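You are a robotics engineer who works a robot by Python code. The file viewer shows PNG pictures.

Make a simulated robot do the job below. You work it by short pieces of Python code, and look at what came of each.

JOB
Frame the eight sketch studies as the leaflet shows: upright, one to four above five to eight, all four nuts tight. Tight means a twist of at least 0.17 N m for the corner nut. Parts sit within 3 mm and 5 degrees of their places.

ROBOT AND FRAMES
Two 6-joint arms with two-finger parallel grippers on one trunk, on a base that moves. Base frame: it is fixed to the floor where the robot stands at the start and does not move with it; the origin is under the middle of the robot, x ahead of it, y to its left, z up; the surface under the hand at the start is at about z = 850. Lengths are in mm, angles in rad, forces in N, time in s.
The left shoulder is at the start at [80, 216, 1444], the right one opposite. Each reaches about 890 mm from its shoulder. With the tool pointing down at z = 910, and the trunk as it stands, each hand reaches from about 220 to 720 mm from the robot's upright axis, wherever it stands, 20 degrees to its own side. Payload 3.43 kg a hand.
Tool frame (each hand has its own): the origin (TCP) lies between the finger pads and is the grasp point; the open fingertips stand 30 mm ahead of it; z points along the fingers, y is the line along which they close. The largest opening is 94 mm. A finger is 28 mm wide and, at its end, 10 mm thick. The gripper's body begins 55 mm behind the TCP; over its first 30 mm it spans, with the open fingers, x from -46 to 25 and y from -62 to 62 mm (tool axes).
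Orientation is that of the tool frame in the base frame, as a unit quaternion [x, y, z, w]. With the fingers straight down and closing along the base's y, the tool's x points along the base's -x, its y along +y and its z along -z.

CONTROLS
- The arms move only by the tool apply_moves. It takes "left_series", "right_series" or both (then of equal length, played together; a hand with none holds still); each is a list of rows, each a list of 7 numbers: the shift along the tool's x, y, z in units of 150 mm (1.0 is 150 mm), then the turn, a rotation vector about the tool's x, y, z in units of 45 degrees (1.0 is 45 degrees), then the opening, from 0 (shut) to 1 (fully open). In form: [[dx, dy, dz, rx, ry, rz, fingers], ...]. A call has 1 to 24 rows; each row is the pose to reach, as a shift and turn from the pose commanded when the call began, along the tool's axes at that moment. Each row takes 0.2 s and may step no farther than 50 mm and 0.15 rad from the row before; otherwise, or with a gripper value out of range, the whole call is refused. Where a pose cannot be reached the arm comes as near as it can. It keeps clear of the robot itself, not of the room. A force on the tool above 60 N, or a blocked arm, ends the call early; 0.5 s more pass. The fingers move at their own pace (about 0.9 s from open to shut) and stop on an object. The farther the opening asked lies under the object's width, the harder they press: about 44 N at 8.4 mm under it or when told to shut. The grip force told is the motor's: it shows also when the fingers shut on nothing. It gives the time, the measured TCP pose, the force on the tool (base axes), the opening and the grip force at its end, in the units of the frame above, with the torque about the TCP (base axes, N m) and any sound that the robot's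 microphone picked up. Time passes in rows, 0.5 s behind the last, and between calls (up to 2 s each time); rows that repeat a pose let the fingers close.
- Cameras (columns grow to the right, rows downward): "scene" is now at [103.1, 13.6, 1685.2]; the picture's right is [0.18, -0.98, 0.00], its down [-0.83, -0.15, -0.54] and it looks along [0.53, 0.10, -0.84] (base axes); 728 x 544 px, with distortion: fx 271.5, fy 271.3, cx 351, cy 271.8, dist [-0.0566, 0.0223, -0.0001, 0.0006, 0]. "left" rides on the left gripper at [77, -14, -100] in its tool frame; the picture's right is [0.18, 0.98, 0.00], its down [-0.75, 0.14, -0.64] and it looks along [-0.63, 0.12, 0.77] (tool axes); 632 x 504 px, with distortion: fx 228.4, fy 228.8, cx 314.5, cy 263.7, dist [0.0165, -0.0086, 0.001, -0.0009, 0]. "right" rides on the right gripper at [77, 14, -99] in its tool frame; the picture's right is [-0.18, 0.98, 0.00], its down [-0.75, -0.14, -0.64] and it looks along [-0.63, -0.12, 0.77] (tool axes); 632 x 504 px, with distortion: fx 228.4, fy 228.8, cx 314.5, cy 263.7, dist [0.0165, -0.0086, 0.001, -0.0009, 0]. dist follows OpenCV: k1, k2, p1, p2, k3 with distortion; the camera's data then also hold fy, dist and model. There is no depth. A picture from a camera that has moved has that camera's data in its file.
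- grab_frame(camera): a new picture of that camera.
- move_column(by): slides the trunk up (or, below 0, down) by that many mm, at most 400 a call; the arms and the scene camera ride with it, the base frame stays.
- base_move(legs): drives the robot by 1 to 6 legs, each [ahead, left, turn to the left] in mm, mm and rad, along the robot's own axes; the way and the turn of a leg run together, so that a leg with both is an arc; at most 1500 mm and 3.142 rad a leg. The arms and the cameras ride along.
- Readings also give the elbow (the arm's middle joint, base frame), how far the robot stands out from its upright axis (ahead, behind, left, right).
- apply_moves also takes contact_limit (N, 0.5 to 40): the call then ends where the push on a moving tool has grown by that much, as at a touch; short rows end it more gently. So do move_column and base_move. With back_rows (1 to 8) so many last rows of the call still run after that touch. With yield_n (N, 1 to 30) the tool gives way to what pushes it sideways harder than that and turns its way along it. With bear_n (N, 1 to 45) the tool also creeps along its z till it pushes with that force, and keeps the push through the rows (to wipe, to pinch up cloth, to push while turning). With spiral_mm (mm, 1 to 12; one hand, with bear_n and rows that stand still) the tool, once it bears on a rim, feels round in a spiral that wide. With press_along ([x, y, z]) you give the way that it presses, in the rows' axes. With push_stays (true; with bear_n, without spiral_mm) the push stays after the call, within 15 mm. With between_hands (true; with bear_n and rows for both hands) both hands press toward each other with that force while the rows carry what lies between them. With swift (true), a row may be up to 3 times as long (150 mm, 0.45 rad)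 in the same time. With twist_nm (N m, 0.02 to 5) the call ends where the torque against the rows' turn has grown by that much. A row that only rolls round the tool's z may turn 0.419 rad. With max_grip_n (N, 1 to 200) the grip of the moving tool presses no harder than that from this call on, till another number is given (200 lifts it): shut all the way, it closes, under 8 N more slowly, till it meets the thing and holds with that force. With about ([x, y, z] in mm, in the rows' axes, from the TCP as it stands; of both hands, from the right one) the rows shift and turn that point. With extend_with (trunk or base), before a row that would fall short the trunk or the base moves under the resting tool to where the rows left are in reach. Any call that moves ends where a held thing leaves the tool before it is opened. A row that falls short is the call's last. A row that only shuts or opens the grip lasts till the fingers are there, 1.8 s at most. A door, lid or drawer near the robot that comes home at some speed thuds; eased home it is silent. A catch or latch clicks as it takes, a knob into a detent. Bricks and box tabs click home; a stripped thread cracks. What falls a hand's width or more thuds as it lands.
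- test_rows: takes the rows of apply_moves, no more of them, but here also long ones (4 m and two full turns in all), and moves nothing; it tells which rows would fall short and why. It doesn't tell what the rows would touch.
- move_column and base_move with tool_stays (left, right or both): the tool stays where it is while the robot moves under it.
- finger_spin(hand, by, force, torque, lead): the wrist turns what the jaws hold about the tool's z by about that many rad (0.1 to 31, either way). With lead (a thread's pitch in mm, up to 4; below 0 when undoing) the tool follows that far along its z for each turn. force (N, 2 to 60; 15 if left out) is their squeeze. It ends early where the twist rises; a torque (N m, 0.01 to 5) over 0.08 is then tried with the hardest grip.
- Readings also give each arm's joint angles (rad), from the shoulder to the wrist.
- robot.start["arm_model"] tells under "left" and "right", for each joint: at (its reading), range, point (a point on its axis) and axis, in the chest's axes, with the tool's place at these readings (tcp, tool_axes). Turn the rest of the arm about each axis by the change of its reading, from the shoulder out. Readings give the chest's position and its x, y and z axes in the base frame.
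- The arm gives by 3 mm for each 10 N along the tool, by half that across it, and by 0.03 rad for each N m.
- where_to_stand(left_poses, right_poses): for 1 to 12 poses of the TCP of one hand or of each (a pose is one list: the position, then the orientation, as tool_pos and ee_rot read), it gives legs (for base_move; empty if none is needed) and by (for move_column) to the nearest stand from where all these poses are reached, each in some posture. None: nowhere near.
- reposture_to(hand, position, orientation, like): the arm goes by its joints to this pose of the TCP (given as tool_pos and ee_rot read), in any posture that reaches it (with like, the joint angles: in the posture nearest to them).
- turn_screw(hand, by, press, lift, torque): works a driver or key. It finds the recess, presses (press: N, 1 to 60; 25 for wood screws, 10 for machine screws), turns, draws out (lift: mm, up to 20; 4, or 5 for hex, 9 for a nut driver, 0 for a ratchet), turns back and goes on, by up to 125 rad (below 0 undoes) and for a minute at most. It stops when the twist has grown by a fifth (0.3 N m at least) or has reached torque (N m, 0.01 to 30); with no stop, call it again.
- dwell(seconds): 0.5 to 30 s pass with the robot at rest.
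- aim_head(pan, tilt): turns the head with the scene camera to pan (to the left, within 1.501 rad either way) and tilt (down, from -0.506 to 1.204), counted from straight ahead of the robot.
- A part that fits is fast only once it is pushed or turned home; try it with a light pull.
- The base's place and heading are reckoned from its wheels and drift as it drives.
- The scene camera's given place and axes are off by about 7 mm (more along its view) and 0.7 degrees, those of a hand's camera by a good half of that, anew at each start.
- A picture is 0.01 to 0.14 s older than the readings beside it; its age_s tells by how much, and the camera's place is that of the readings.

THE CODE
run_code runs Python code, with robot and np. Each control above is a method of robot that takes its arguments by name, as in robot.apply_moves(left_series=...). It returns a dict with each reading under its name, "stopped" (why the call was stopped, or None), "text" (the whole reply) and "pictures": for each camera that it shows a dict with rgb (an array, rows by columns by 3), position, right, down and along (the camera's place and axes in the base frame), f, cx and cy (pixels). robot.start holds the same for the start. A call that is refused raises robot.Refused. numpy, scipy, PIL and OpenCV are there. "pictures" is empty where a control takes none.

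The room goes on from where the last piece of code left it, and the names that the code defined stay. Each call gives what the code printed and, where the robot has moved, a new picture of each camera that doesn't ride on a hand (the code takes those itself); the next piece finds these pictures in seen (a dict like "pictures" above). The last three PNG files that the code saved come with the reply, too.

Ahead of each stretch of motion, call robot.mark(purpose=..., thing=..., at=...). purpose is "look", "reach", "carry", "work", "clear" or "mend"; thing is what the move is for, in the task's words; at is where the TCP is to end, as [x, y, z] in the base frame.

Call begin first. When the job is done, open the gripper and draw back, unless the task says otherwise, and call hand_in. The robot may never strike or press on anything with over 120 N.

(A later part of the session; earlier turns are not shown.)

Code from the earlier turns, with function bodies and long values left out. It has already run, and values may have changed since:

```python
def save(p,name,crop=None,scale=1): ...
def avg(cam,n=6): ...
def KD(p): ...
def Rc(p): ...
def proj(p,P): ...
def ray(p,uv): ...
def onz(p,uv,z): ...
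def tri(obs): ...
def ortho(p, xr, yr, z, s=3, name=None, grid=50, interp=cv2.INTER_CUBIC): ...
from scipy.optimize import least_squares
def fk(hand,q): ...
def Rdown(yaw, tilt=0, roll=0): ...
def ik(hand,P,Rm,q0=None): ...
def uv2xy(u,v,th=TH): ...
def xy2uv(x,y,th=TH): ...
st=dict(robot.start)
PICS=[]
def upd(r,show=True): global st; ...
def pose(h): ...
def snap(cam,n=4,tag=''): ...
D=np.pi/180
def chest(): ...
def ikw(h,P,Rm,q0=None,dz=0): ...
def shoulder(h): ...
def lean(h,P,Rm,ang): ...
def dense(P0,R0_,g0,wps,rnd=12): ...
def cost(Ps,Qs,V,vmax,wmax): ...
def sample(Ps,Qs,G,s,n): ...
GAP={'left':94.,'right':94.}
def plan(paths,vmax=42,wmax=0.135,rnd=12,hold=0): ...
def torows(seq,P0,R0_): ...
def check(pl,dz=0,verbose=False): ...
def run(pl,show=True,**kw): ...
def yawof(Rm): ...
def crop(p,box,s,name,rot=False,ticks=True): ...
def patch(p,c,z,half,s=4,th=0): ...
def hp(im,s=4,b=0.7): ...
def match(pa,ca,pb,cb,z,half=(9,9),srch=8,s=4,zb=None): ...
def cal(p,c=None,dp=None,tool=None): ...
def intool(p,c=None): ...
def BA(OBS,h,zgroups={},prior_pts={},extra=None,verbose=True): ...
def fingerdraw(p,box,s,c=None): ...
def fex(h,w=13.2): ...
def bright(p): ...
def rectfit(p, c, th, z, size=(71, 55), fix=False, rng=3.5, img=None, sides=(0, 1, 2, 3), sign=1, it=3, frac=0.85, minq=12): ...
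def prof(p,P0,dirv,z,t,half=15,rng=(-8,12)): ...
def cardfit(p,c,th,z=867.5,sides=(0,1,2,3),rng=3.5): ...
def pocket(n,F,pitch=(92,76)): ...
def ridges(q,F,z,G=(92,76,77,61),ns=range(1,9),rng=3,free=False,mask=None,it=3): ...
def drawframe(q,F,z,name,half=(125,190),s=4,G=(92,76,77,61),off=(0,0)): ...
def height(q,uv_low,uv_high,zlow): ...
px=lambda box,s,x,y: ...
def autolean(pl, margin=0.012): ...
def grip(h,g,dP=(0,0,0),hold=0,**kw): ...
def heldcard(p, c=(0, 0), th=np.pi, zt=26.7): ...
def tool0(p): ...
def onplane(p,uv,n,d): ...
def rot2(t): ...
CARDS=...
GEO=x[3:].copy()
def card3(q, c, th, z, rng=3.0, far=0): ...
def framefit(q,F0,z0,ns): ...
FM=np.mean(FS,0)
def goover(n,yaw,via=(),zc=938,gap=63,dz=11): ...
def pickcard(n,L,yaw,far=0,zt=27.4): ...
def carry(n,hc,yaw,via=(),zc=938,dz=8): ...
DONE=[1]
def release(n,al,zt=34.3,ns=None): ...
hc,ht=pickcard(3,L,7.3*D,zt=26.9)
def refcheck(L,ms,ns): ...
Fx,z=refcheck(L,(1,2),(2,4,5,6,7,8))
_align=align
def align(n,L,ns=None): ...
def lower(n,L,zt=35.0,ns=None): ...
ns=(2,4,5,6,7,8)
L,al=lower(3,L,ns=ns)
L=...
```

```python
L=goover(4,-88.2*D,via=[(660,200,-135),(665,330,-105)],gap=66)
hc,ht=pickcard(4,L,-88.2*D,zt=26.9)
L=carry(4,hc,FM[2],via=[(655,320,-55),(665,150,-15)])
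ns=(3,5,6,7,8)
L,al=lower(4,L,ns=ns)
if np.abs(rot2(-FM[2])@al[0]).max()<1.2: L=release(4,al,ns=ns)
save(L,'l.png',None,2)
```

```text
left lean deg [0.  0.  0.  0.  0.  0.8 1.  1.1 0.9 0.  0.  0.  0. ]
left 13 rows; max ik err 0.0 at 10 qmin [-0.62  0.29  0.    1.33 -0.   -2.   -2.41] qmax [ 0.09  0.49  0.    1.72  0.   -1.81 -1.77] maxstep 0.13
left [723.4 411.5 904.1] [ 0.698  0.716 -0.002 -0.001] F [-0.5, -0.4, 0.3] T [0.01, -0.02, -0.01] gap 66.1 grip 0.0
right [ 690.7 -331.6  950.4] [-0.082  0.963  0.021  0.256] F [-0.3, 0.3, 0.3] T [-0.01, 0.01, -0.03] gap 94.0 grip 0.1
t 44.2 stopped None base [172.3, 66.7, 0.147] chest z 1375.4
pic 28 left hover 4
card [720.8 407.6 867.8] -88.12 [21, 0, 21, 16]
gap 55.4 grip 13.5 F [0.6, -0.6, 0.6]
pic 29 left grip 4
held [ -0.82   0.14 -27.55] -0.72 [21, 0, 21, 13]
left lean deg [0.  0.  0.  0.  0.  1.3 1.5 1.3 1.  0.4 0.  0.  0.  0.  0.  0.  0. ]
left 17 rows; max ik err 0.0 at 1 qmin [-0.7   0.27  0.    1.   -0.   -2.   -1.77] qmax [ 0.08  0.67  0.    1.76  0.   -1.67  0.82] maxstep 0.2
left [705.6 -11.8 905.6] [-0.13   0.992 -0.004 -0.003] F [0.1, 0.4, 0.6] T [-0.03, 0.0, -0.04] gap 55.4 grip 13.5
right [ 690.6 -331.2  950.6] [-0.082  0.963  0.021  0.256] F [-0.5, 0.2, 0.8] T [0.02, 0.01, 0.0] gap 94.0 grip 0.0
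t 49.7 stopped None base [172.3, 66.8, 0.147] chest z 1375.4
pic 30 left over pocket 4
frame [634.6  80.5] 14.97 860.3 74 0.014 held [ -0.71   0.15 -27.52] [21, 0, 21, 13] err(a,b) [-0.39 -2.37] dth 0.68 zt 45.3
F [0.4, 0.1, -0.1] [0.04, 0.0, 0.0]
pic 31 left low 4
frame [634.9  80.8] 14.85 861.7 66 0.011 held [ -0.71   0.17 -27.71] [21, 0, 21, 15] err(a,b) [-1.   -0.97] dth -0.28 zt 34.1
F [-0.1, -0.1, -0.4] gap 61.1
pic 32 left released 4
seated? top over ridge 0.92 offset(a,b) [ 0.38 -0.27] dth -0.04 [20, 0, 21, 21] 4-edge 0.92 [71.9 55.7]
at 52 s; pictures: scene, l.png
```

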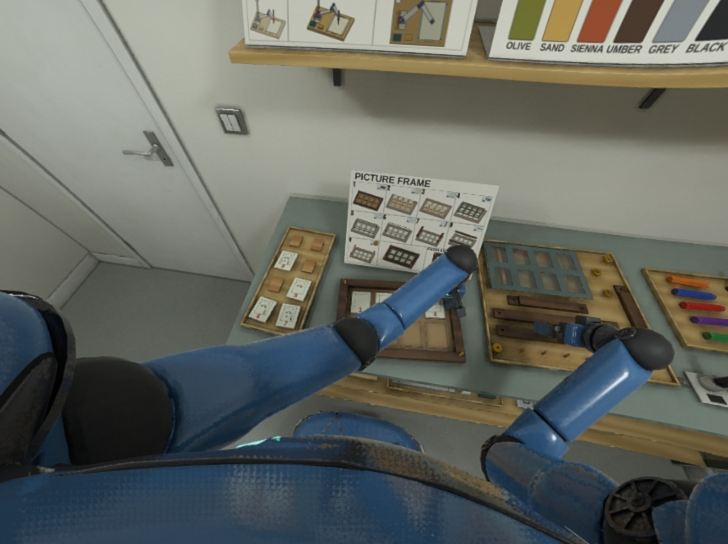

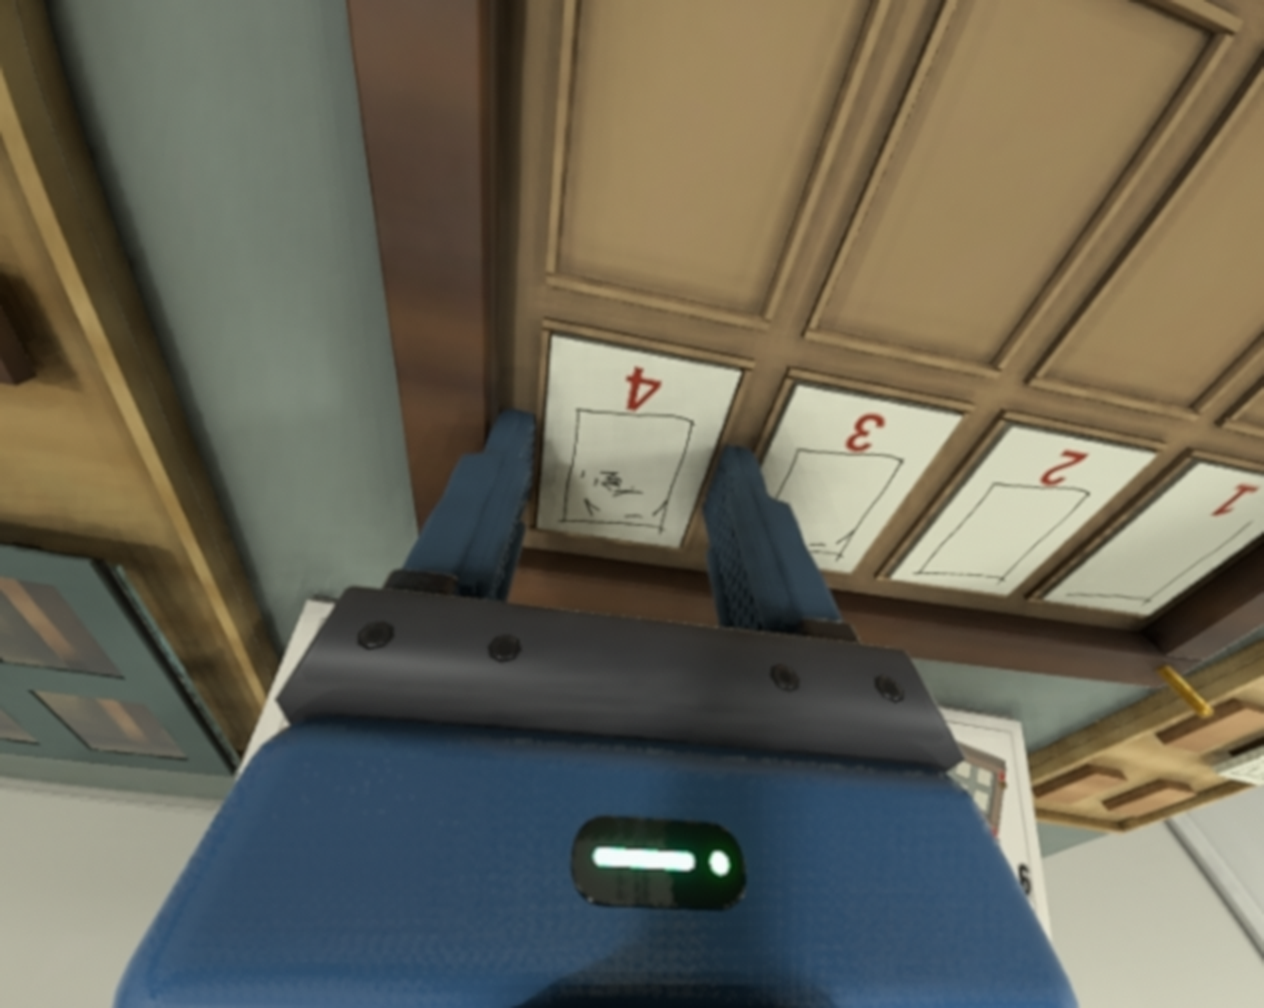

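```python
def cardsfit(q,F0,z0,ms):
    # frame pose from the edges of seated sketches; z0 is the ridge height
    z=z0+1.3; Fx=np.array(F0[:3],float)
    for it in range(3):
        C=[];M=[]
        for m in ms:
            pk=pocket(m,Fx,GEO[:2])
            try: r,k=rectfit(q,pk,Fx[2],z,size=(71.9,55.7),rng=4 if it==0 else 2.3,fix=True,it=2)
            except Exception: continue
            if max(k[0],k[1])>=8 and max(k[2],k[3])>=8 and sum(k)>=36: C.append(np.r_[r[:3],sum(k)]);M.append(m)
        C=np.array(C); cp=q['position']
        def f(y):
            s=(cp[2]-y[3])/(cp[2]-z)
            return np.concatenate([np.r_[cp[:2]+(c[:2]-cp[:2])*s-pocket(m,y,GEO[:2]),(c[2]-y[2])*60] for m,c in zip(M,C)]+[[(y[3]-z0-1.3)*.2]])
        y=least_squares(f,np.r_[Fx,z],loss='soft_l1',f_scale=.4).x; Fx=y[:3]; z=y[3]
    return Fx,z-1.3,M,f(y).round(1)
for i,ns in ((32,(5,6,7,8)),(31,(5,6,7,8)),(27,(4,5,6,7,8))):
    q=cal(PICS[i]); print(framefit(q,FM,FM[3],ns)); print(cardsfit(q,FM,FM[3],(1,2,3,4) if i==32 else (1,2,3)))
crop(PICS[32],(0,250,160,410),8,'l.png',True);
```

```text
(array([6.34250497e+02, 7.97458232e+01, 2.59880878e-01]), np.float64(861.3441649028498), 68, np.float64(0.02022691090705564))
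(array([6.34516632e+02, 7.95462838e+01, 2.60477250e-01]), np.float64(861.9941847501735), [1, 2, 3, 4], array([-0. , -0. ,  0. ,  0.1,  0.3,  0.1,  0.2,  0.2,  0.2, -0.3, -0.2,
        0.1,  0.3]))
(array([6.34890821e+02, 8.08199274e+01, 2.59202882e-01]), np.float64(861.7380538943646), 66, np.float64(0.010603260993306662))
(array([6.35404499e+02, 8.11085779e+01, 2.61027363e-01]), np.float64(862.0293770247622), [1, 2, 3], array([-0. ,  0.2, -0.2,  0.1,  0.3,  0. ,  0. , -0. ,  0.1,  0.3]))
(array([6.31812753e+02, 7.93600232e+01, 2.60502709e-01]), np.float64(860.4669468431565), 82, np.float64(0.10015826190491595))
(array([6.31861385e+02, 7.93779137e+01, 2.62888416e-01]), np.float64(860.9776608258436), [1, 2, 3], array([-0. ,  0. , -0.2,  0. , -0. ,  0.1,  0. , -0. ,  0. ,  0.1]))
at 52 s; pictures: l.png
```

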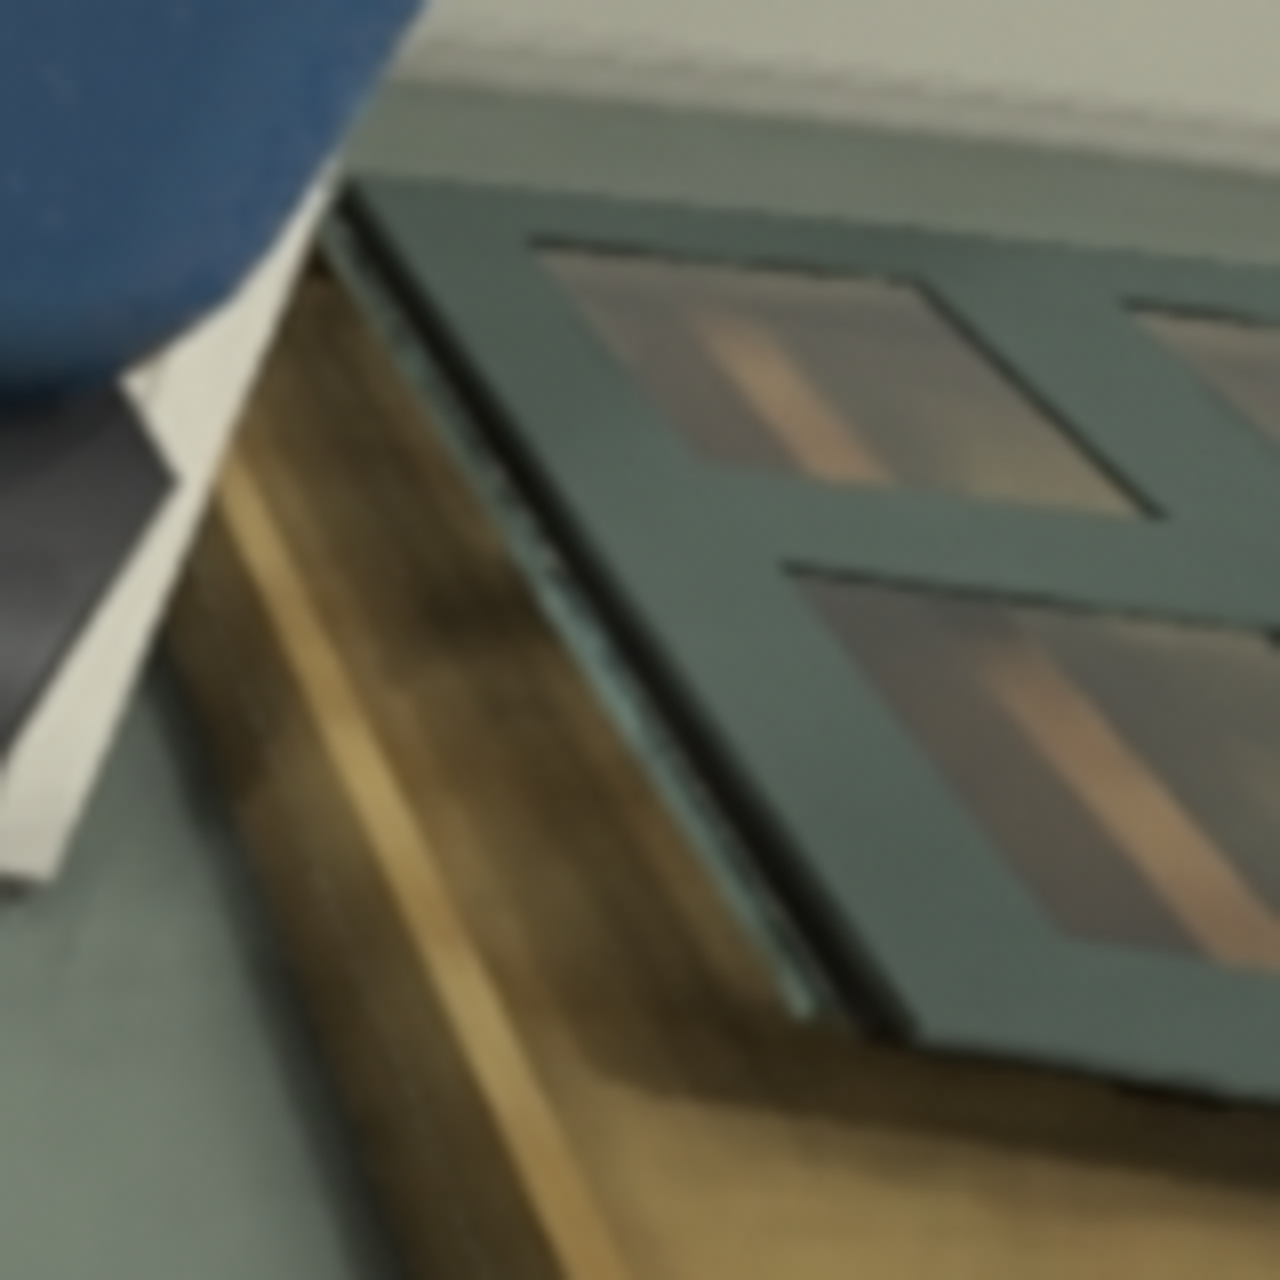

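```python
_framefit=framefit
def framefit(q,F0,z0,ns):
    out=[]
    try:
        Fx,z,n,e=_framefit(q,F0,z0,[m for m in ns if m not in DONE])
        if n>=30 and np.linalg.norm(Fx[:2]-F0[:2])<6: out.append(np.r_[Fx,z,1.])
    except Exception: pass
    try:
        Fx,z,M,res=cardsfit(q,F0,z0,DONE)
        if len(M)>=2 and np.abs(res[:-1]).max()<1.2: out.append(np.r_[Fx,z-.4,len(M)/3])
    except Exception as e: M=[]
    out=np.array(out); print('   fits',out.round(2).tolist(),M)
    y=np.average(out[:,:4],0,out[:,4]); return y[:3],y[3],50*len(out),0
def docard(n,via1,via2,gap=63):
    global L,al
    yaw=CARDS[n][2]*D
    L=goover(n,yaw,via=via1,gap=gap)
    hc,ht=pickcard(n,L,yaw,zt=26.9)
    L=carry(n,hc,FM[2],via=via2)
    L,al=lower(n,L)
    if np.abs(rot2(-FM[2])@al[0]).max()<1.2: L=release(n,al)
    save(L,'l.png',None,2)
docard(5,[(645,220,8)],[(595,290,9)],gap=66)
```

```text
left lean deg [0.  0.  0.  0.  0.  0.  1.4 2.2 2.2 2.1 1.6 0.2 0. ]
left 13 rows; max ik err 0.0 at 9 qmin [-0.71  0.21  0.    1.   -0.01 -2.   -0.22] qmax [ 0.11  0.68  0.    1.83  0.   -1.68  0.83] maxstep 0.16
left [627.3 399.8 905.1] [-0.02   1.    -0.002 -0.001] F [0.1, 0.2, -0.4] T [0.0, -0.01, 0.02] gap 66.3 grip 0.0
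right [ 690.8 -331.6  950.4] [-0.082  0.963  0.021  0.256] F [-0.3, 0.1, -0.5] T [-0.01, -0.03, -0.02] gap 94.0 grip 0.0
t 54.8 stopped None base [172.3, 66.7, 0.147] chest z 1375.4
pic 33 left hover 5
card [625.9 397.2 867.8] 2.13 [9, 0, 21, 21]
Traceback (most recent call last):
  File "code39", line 24, in <module>
    docard(5,[(645,220,8)],[(595,290,9)],gap=66)
    ~~~~~~^^^^^^^^^^^^^^^^^^^^^^^^^^^^^^^^^^^^^^
  File "code39", line 19, in docard
    hc,ht=pickcard(n,L,yaw,zt=26.9)
          ~~~~~~~~^^^^^^^^^^^^^^^^^
  File "code32", line 4, in pickcard
    assert min(k[0],k[2],k[3])>=10 and abs(c[2]-867.5)<3.5 and np.linalg.norm(c[:2]-CARDS[n][:2])<5
           ^^^^^^^^^^^^^^^^^^^^^^^^^^^^^^^^^^^^^^^^^^^^^^^^^^^^^^^^^^^^^^^^^^^^^^^^^^^^^^^^^^^^^^^^
AssertionError
at 55 s; pictures: scene
```

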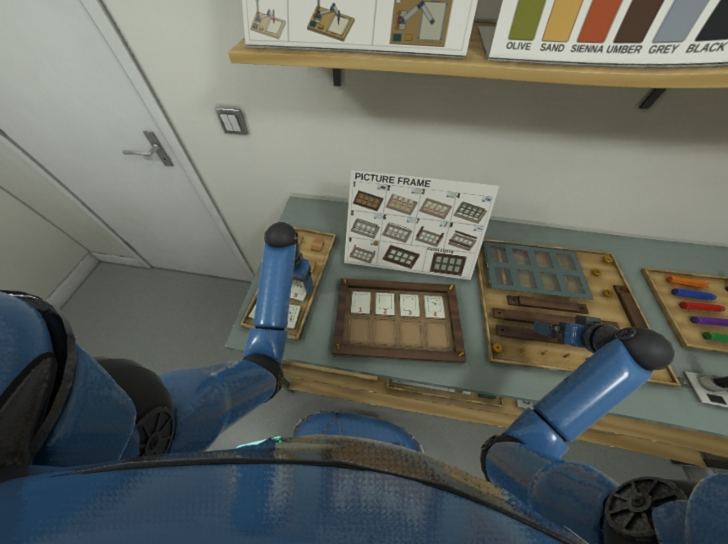

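```python
print(cardfit(L,CARDS[5][:2],2.2*D))
crop(L,(200,130,430,310),6,'r.png');
```

```text
(array([625.81403474, 397.23207923, 867.8285184 ]), np.float64(0.037483709841700893), array([71.92384168, 55.67655424]), [9, 21, 21, 21])
at 55 s; pictures: r.png
```

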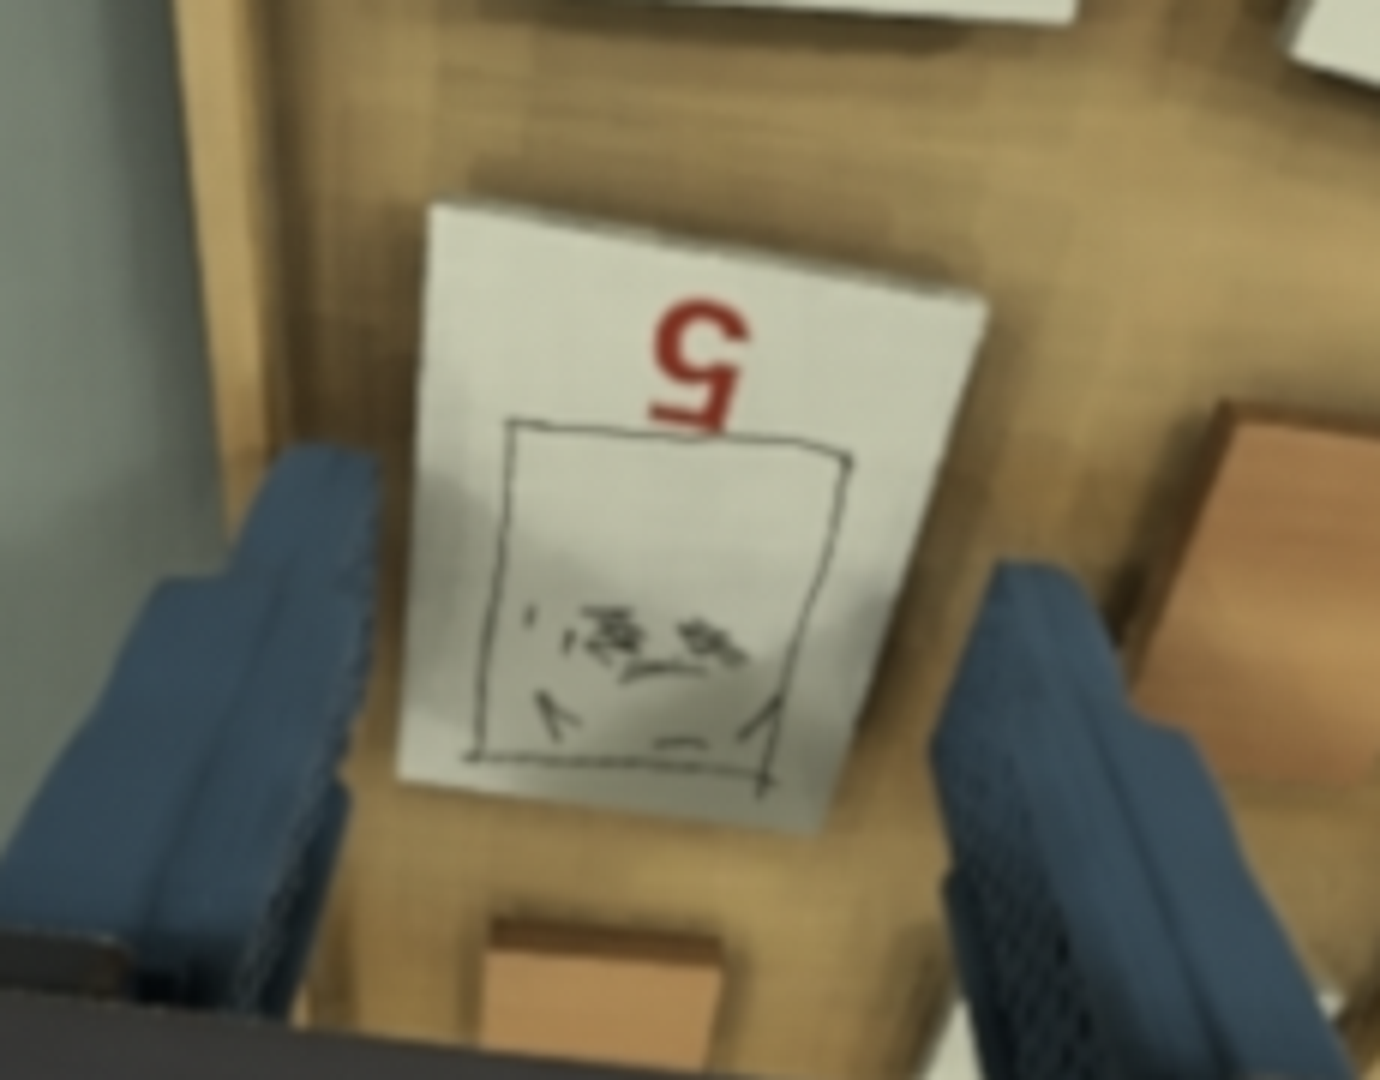

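```python
def pickcard(n,L,yaw,far=0,zt=27.4):
    c,th,k=card3(cal(L),CARDS[n][:2],yaw,867.5); print('card',c.round(1),round(th/D,2),k)
    if k[0]<6: c,th,_,k=cardfit(L,CARDS[n][:2],yaw); print(c,k)
    assert min(k[2],k[3])>=10 and abs(c[2]-867.5)<3.5 and np.linalg.norm(c[:2]-CARDS[n][:2])<5.5
    tp=c+[0,0,zt]; P,Rm=pose('left'); g=GAP['left']; Rt=Rdown(th)
    seq=[(np.r_[tp[:2],P[2]-3],Rt,g),(tp+[0,0,2],Rt,g),(tp,Rt,g),(tp,Rt,g),(tp,Rt,52.5)]
    run({'left':seq},show=False)
    print('gap',st['left_finger_gap'],'grip',st['left_grip_force'],'F',st['left_wrist_force'])
    Lg=snap('left',tag=f'grip {n}'); hc,ht,k=card3(tool0(Lg),(0,0),0,-27.4); print('held',hc.round(2),round(ht/D,2),k)
    assert 53<st['left_finger_gap']<57.5 and st['left_grip_force']>7
    return hc,ht
n=5
hc,ht=pickcard(n,L,2.2*D,zt=26.9)
L=carry(n,hc,FM[2],via=[(595,290,9)])
L,al=lower(n,L)
if np.abs(rot2(-FM[2])@al[0]).max()<1.2: L=release(n,al)
save(L,'l.png',None,2)
```

```text
card [625.9 397.2 867.8] 2.13 [9, 0, 21, 21]
gap 55.3 grip 14.0 F [0.6, -0.1, -0.7]
pic 34 left grip 5
held [  0.93   0.21 -27.47] -0.26 [9, 0, 20, 21]
left lean deg [0.1 1.6 3.  4.4 4.9 4.4 3.8 2.3 0. ]
left 9 rows; max ik err 0.0 at 2 qmin [-0.47  0.04  0.    1.74 -0.01 -2.   -0.22] qmax [ 0.11  0.21  0.    2.03  0.   -1.94  0.58] maxstep 0.15
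left [562.5 176.5 903.3] [-0.127  0.992 -0.001 -0.002] F [-0.1, 0.3, -0.5] T [-0.01, 0.03, 0.0] gap 55.2 grip 13.2
right [ 690.9 -331.5  950.3] [-0.082  0.963  0.021  0.256] F [0.2, 0.1, 0.4] T [-0.01, 0.04, -0.03] gap 94.0 grip 0.0
t 58.6 stopped None base [172.3, 66.8, 0.147] chest z 1375.4
pic 35 left over pocket 5
   fits [[633.28, 82.28, 0.26, 860.1, 1.0], [633.81, 82.2, 0.26, 860.0, 1.0]] [1, 3, 4]
frame [633.5  82.2] 14.83 860.1 100 0 held [  0.42   0.16 -27.05] [21, 0, 21, 15] err(a,b) [0.83 0.52] dth 0.6 zt 43.2
F [-0.2, -0.3, -0.5] [0.01, 0.01, -0.03]
pic 36 left low 5
   fits [[632.08, 81.08, 0.26, 861.28, 1.0], [632.5, 80.77, 0.26, 861.12, 1.0]] [1, 3, 4]
frame [632.3  80.9] 15.01 861.2 100 0 held [  0.91   0.17 -27.09] [21, 0, 21, 17] err(a,b) [-1.15  0.62] dth 0.09 zt 35.2
F [0.8, 0.0, 0.2] gap 61.0
pic 37 left released 5
   fits [[631.67, 81.18, 0.26, 861.15, 1.0], [632.16, 80.82, 0.26, 860.96, 1.0]] [1, 3, 4]
seated? top over ridge 1.12 offset(a,b) [0.37 0.25] dth -0.1 [19, 0, 21, 21] 4-edge 1.06 [71.89 55.73]
at 60 s; pictures: scene, l.png
```

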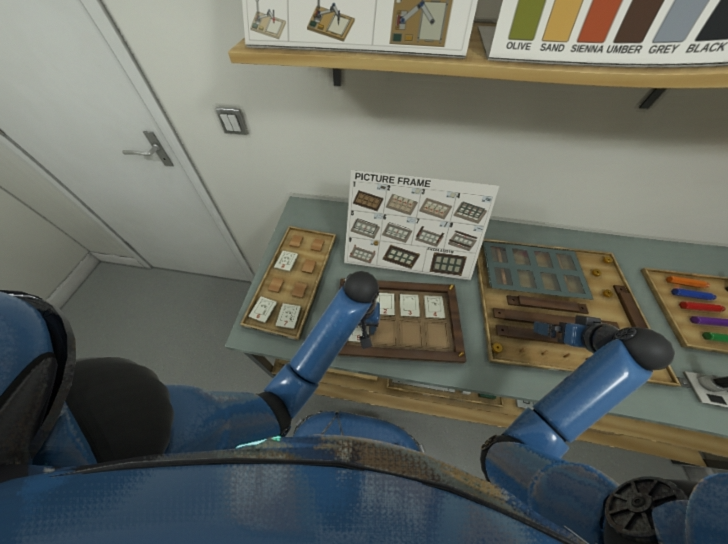

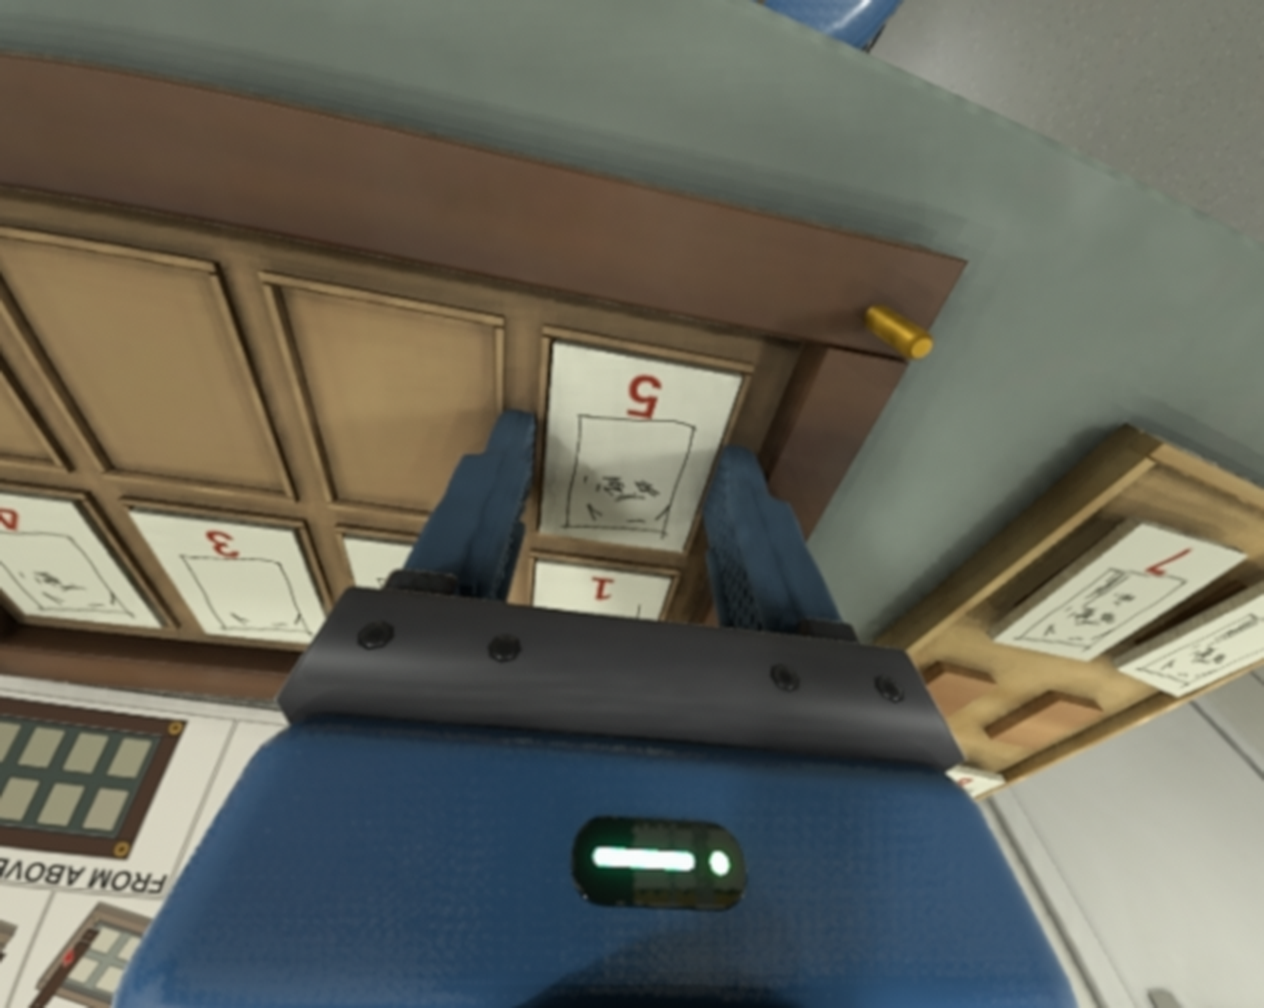

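```python
for i,n,c in ((4,6,(527.5,470,-1.5)),(6,6,(528,470,-1.5)),(6,7,(534.5,389.3,9.2)),(37,7,(534.5,388,9.2)),(1,7,(532,386,9.2))):
    r,k=rectfit(cal(PICS[i]),c[:2],c[2]*D,867.5,size=(71.9,55.7),rng=3.5); print(i,n,r.round(1),round(r[2]/D,1),k)
CARDS[6]=(527.3,470.3,-1.5);CARDS[7]=(534.3,389.3,9.2)
docard(6,[(560,320,7)],[(560,300,8)],gap=63)
```

```text
4 6 [527.  471.3  -0.   71.8  56.1] -1.5 [21, 14, 21, 20]
6 6 [528.9 470.7  -0.   71.8  56.1] -1.4 [21, 18, 15, 21]
6 7 [5.347e+02 3.893e+02 2.000e-01 7.220e+01 5.660e+01] 9.2 [21, 21, 18, 21]
37 7 [5.326e+02 3.853e+02 2.000e-01 7.140e+01 5.610e+01] 9.0 [21, 21, 21, 21]
1 7 [5.317e+02 3.862e+02 2.000e-01 7.240e+01 5.630e+01] 9.1 [21, 21, 21, 21]
left lean deg [2.8 4.3 5.1 5.7 6.1 6.1 5.7 5.3 4.6 3.2 0. ]
left 11 rows; max ik err 0.0 at 3 qmin [-0.47 -0.03  0.    1.94  0.   -2.   -0.55] qmax [ 0.38  0.05  0.    2.13  0.01 -1.95  0.59] maxstep 0.15
left [524.1 471.8 905.7] [0.012 1.    0.    0.001] F [0.0, -0.1, -0.1] T [0.02, -0.02, -0.03] gap 63.3 grip 0.1
right [ 691.  -331.5  950.3] [-0.082  0.963  0.021  0.256] F [-0.3, 0.8, 0.6] T [-0.01, -0.02, 0.01] gap 94.0 grip 0.1
t 62.8 stopped None base [172.3, 66.7, 0.147] chest z 1375.4
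pic 38 left hover 6
card [525.4 471.2 867.2] -1.69 [16, 0, 21, 21]
gap 55.4 grip 13.3 F [-0.1, 0.3, 3.6]
pic 39 left grip 6
held [  0.78   0.2  -28.5 ] 0.15 [15, 0, 16, 21]
left lean deg [2.5 3.9 4.8 5.5 6.  6.2 5.5 4.7 3.6 2.3 0.9 0. ]
left 12 rows; max ik err 0.0 at 9 qmin [-0.62 -0.03  0.    1.78 -0.   -2.   -0.56] qmax [ 0.38  0.17  0.    2.13  0.   -1.95  0.73] maxstep 0.16
left [584.2 106.  902.8] [-0.131  0.991 -0.002 -0.002] F [-0.5, 0.3, -0.5] T [-0.03, -0.01, 0.02] gap 55.3 grip 12.4
right [ 690.6 -331.4  950.5] [-0.082  0.963  0.021  0.256] F [-0.9, -0.3, -0.4] T [-0.03, -0.03, 0.01] gap 94.0 grip 0.1
t 67.1 stopped None base [172.3, 66.7, 0.147] chest z 1375.4
pic 40 left over pocket 6
   fits [[633.04, 81.34, 0.26, 860.56, 1.0], [633.27, 81.15, 0.26, 860.78, 1.0]] [2, 4, 5]
frame [633.2  81.2] 14.95 860.7 100 0 held [  0.04   0.05 -28.25] [15, 0, 21, 11] err(a,b) [-2.43  0.17] dth 0.05 zt 42.1
F [0.3, 0.3, -0.1] [-0.04, -0.03, 0.0]
pic 41 left low 6
   fits [[632.52, 81.23, 0.26, 861.02, 1.0], [632.63, 81.03, 0.26, 861.22, 1.0]] [2, 4, 5]
frame [632.6  81.1] 14.86 861.1 100 0 held [  1.41   0.2  -28.75] [21, 0, 21, 17] err(a,b) [-1.66 -0.08] dth -0.21 zt 35.8
at 68 s; pictures: scene, l.png
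```

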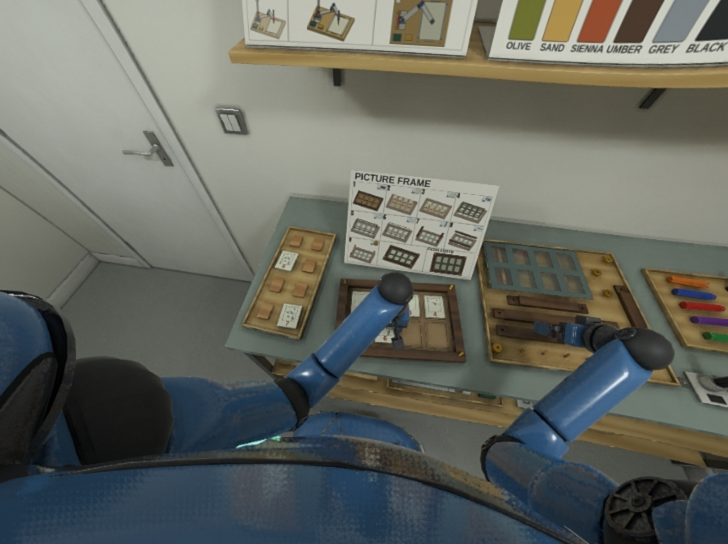

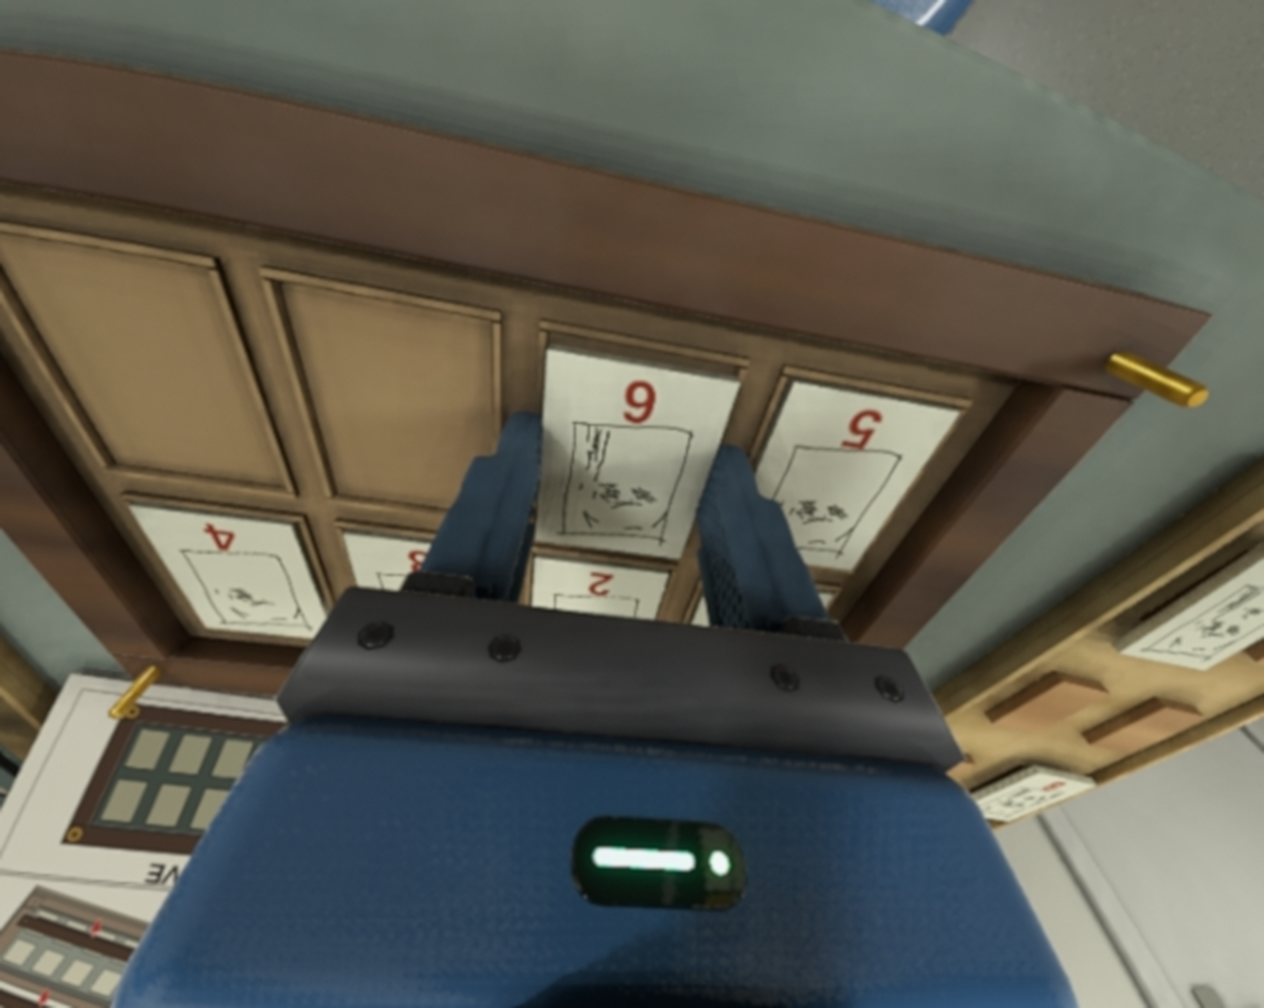

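```python
for i in (13,15,19,21,34,36,39,40,41):
    q=tool0(PICS[i]); print(i,heldcard(PICS[i])[0].round(2),heldcard(PICS[i])[2].round(1),card3(q,(0,0),0,-28)[0].round(2))
print(match(tool0(PICS[39]),(-25,0),tool0(PICS[41]),(-25,0),-28.5),match(tool0(PICS[39]),(18,0),tool0(PICS[41]),(18,0),-28.5))
crop(L,(200,130,430,310),6,'r.png');
```

```text
13 [  0.78   0.13 -27.14] [71.9 55.7] [  0.86   0.14 -27.21]
15 [  0.97   0.24 -27.42] [71.9 55.7] [  0.99   0.24 -27.44]
19 [ -0.54   0.18 -28.32] [72.  55.6] [ -0.22   0.21 -28.6 ]
21 [ -0.5    0.15 -28.18] [72.  55.6] [ -0.3    0.16 -28.36]
34 [  0.3    0.15 -26.92] [72.1 55.5] [  0.93   0.21 -27.47]
36 [  1.23   0.2  -27.36] [71.8 55.8] [  0.91   0.17 -27.09]
39 [  0.31   0.16 -28.08] [72.1 55.5] [  0.78   0.2  -28.5 ]
40 [  1.43   0.21 -29.49] [71.4 56.2] [  0.04   0.05 -28.25]
41 [  1.45   0.21 -28.79] [71.9 55.7] [  1.41   0.2  -28.75]
(array([-2.48936338e+01,  7.82782771e-03]), np.float32(0.994308)) (array([18.0747772 , -0.09810944]), np.float32(0.9335275))
at 68 s; pictures: r.png
```

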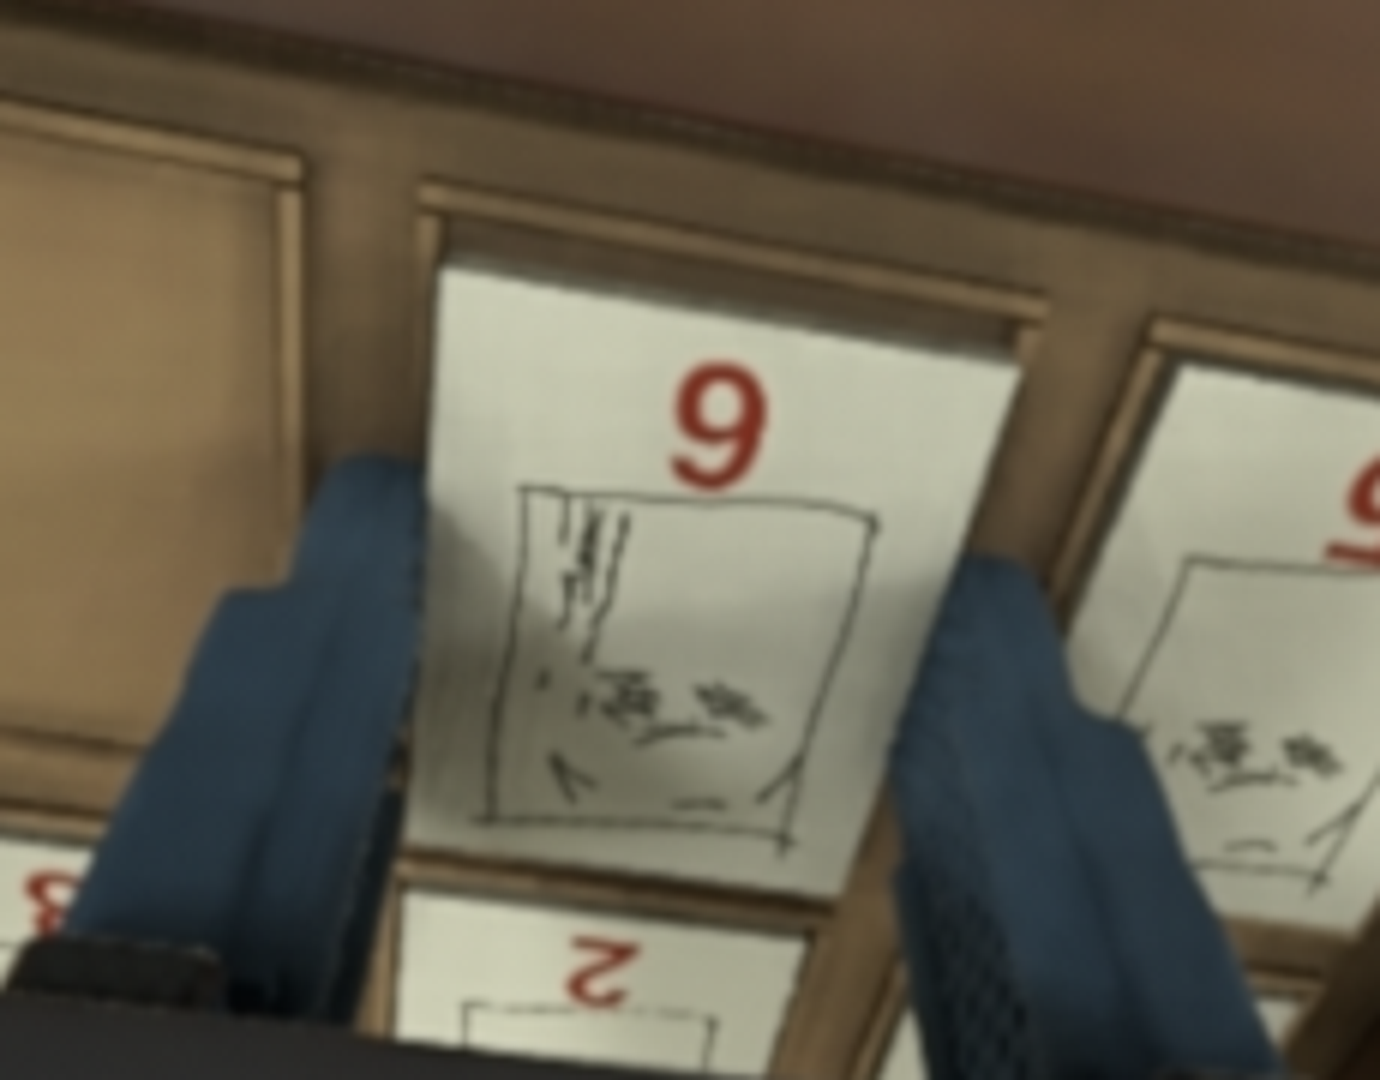

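```python
def release(n,al,zt=34.3,ns=None):
    err,dth,z,cnt=al; P,Rm=pose('left'); assert np.abs(rot2(-FM[2])@err).max()<1.8
    tp=np.r_[P[:2]+0.85*err,min(P[2],z+zt)]
    run({'left':[(tp,Rm,52.5),(tp,Rm,52.5),(tp,Rm,61)]},show=False); print('F',st['left_wrist_force'],'gap',st['left_finger_gap'])
    L=snap('left',tag=f'released {n}')
    q=cal(L); ns=[m for m in range(1,9) if m!=n and m not in DONE] if ns is None else ns
    Fx,z,cnt,e=framefit(q,FM,FM[3],ns)
    yaw=yawof(L['tool'][1]); pk=pocket(n,Fx,GEO[:2])
    c,th,k=card3(q,pk,yaw,z+1.6); c4=cardfit(L,pk,yaw,z+1.6)
    print('seated? top over ridge',round(c[2]-z,2),'offset(a,b)',(rot2(-Fx[2])@(c[:2]-pk)).round(2),'dth',round((th-Fx[2])/D,2),k,'4-edge',round(c4[0][2]-z,2),c4[2].round(2))
    DONE.append(n); return L
L=release(6,al)
crop(L,(200,130,430,310),6,'r.png');
```

```text
F [0.3, 0.7, 0.4] gap 61.1
pic 42 left released 6
   fits [[632.81, 80.82, 0.26, 861.34, 1.0], [632.9, 80.76, 0.26, 861.55, 1.0]] [2, 4, 5]
seated? top over ridge 1.04 offset(a,b) [ 0.54 -0.12] dth 0.01 [19, 0, 21, 21] 4-edge 0.98 [71.87 55.73]
at 69 s; pictures: scene, r.png
```

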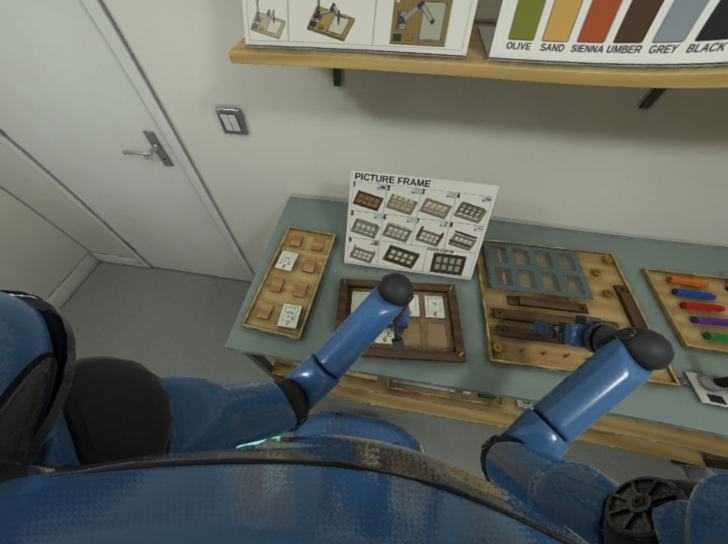

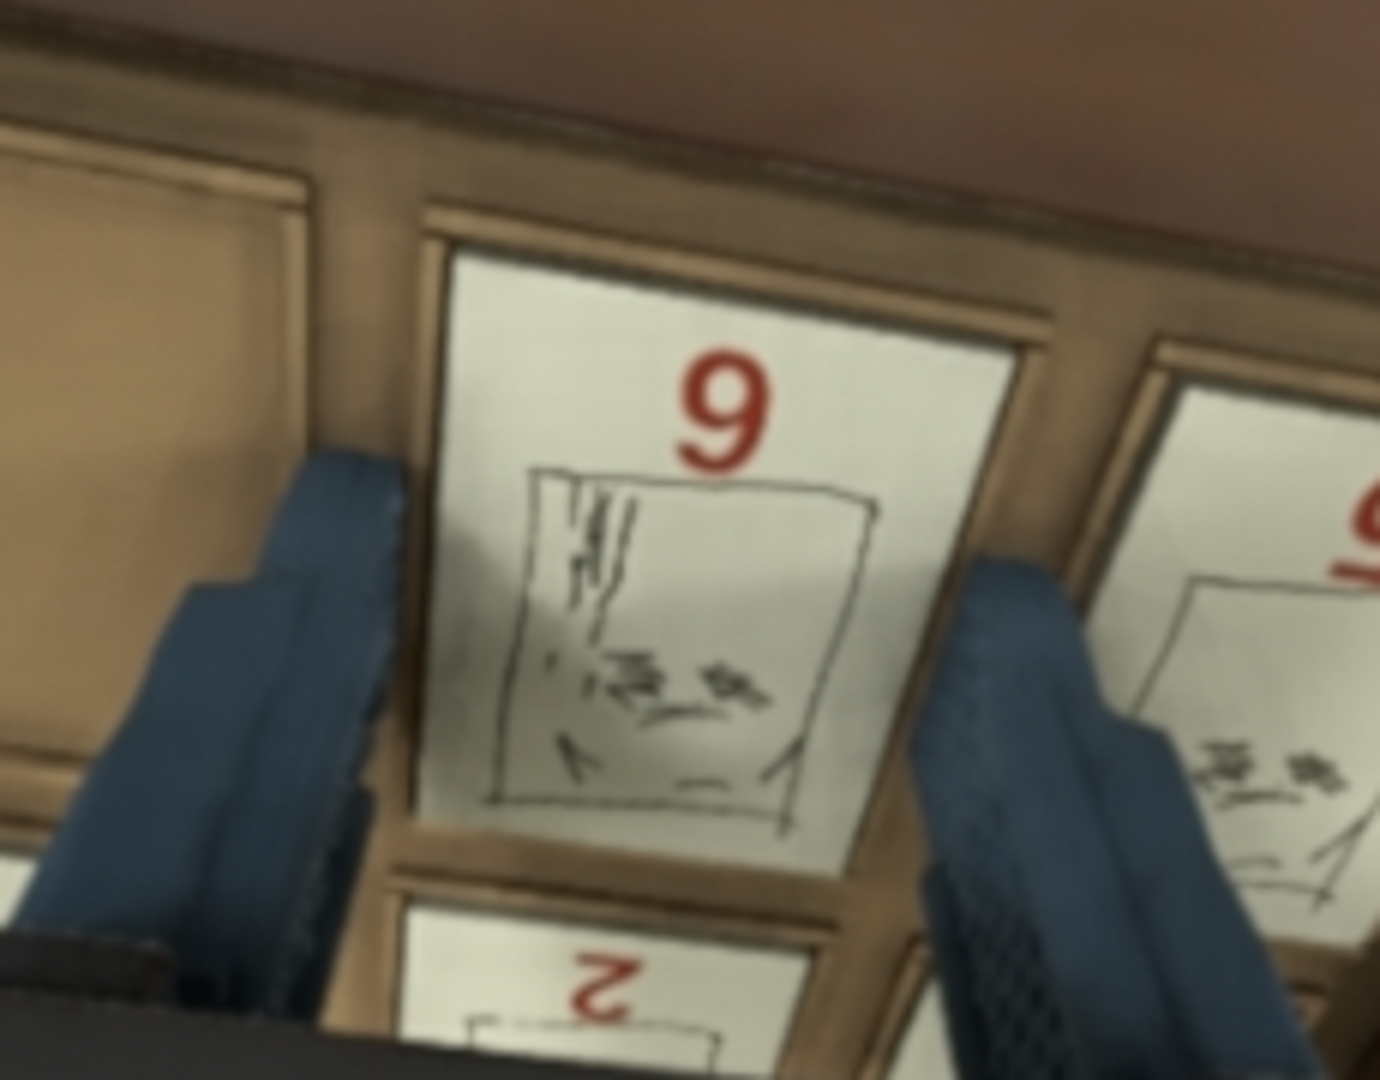

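```python
BIAS={7:1.2,8:-1.2}
def pickcard(n,L,yaw,far=0,zt=27.4):
    c,th,k=card3(cal(L),CARDS[n][:2],yaw,867.5); print('card',c.round(1),round(th/D,2),k)
    if k[0]<6: c,th,_,k=cardfit(L,CARDS[n][:2],yaw); print(c,k)
    assert min(k[2],k[3])>=10 and abs(c[2]-867.5)<3.5 and np.linalg.norm(c[:2]-CARDS[n][:2])<5.5
    tp=c+[0,0,zt]+np.r_[rot2(th)@[0,BIAS.get(n,0)],0]; P,Rm=pose('left'); g=GAP['left']; Rt=Rdown(th)
    seq=[(np.r_[tp[:2],P[2]-3],Rt,g),(tp+[0,0,2],Rt,g),(tp,Rt,g),(tp,Rt,g),(tp,Rt,52.5)]
    run({'left':seq},show=False)
    print('gap',st['left_finger_gap'],'grip',st['left_grip_force'],'F',st['left_wrist_force'])
    Lg=snap('left',tag=f'grip {n}'); hc,ht,k=card3(tool0(Lg),(0,0),0,-27.4); print('held',hc.round(2),round(ht/D,2),k)
    assert 53<st['left_finger_gap']<57.5 and st['left_grip_force']>7
    return hc,ht
def _align(n,L,ns=None):
    q=cal(L); P,Rm=L['tool']
    ns=[m for m in range(1,9) if m!=n and m not in DONE] if ns is None else ns
    Fx,z,cnt,e=framefit(q,FM,FM[3],ns)
    hc,ht,sz,k=heldcard(L,zt=27.6); yaw=yawof(Rm)
    cw=P+Rm@Rdown(0).T@(hc-[0,0,5])
    err=pocket(n,Fx,GEO[:2])-cw[:2]; dth=(Fx[2]-(yaw+ht)+np.pi/2)%np.pi-np.pi/2
    print('frame',Fx[:2].round(1),round(Fx[2]/D,2),round(z,1),'held',hc.round(2),sz.round(1),k,card3(tool0(L),(0,0),0,-27.6)[0].round(2),'err(a,b)',(rot2(-Fx[2])@err).round(2),'dth',round(dth/D,2),'zt',round(P[2]-z,1))
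    return err,dth,z,cnt
CARDS[7]=(533.5,388.5,9.2)
docard(7,[(565,260,12)],[(570,230,12)],gap=63)
```

```text
left lean deg [1.3 2.8 4.1 5.1 5.8 6.  5.7 5.3 3.9 0.3]
left 10 rows; max ik err 0.0 at 3 qmin [-0.62 -0.05  0.    1.81  0.   -2.   -0.14] qmax [ 0.15  0.17  0.    2.14  0.01 -1.95  0.73] maxstep 0.14
left [529.5 388.5 906.4] [-0.084  0.996  0.005  0.006] F [0.4, -0.6, -0.1] T [-0.02, -0.02, -0.01] gap 63.1 grip 0.0
right [ 690.7 -331.7  950.4] [-0.082  0.963  0.021  0.256] F [-0.9, 0.4, -0.5] T [0.01, -0.05, 0.01] gap 94.0 grip 0.1
t 71.8 stopped None base [172.3, 66.7, 0.147] chest z 1375.4
pic 43 left hover 7
card [531.5 388.1 867.5] 10.41 [9, 0, 0, 0]
Traceback (most recent call last):
  File "code45", line 24, in <module>
    docard(7,[(565,260,12)],[(570,230,12)],gap=63)
    ~~~~~~^^^^^^^^^^^^^^^^^^^^^^^^^^^^^^^^^^^^^^^^
  File "code39", line 19, in docard
    hc,ht=pickcard(n,L,yaw,zt=26.9)
          ~~~~~~~~^^^^^^^^^^^^^^^^^
  File "code45", line 6, in pickcard
    assert min(k[2],k[3])>=10 and abs(c[2]-867.5)<3.5 and np.linalg.norm(c[:2]-CARDS[n][:2])<5.5
           ^^^^^^^^^^^^^^^^^^^^^^^^^^^^^^^^^^^^^^^^^^^^^^^^^^^^^^^^^^^^^^^^^^^^^^^^^^^^^^^^^^^^^
AssertionError
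at 72 s; pictures: scene
```

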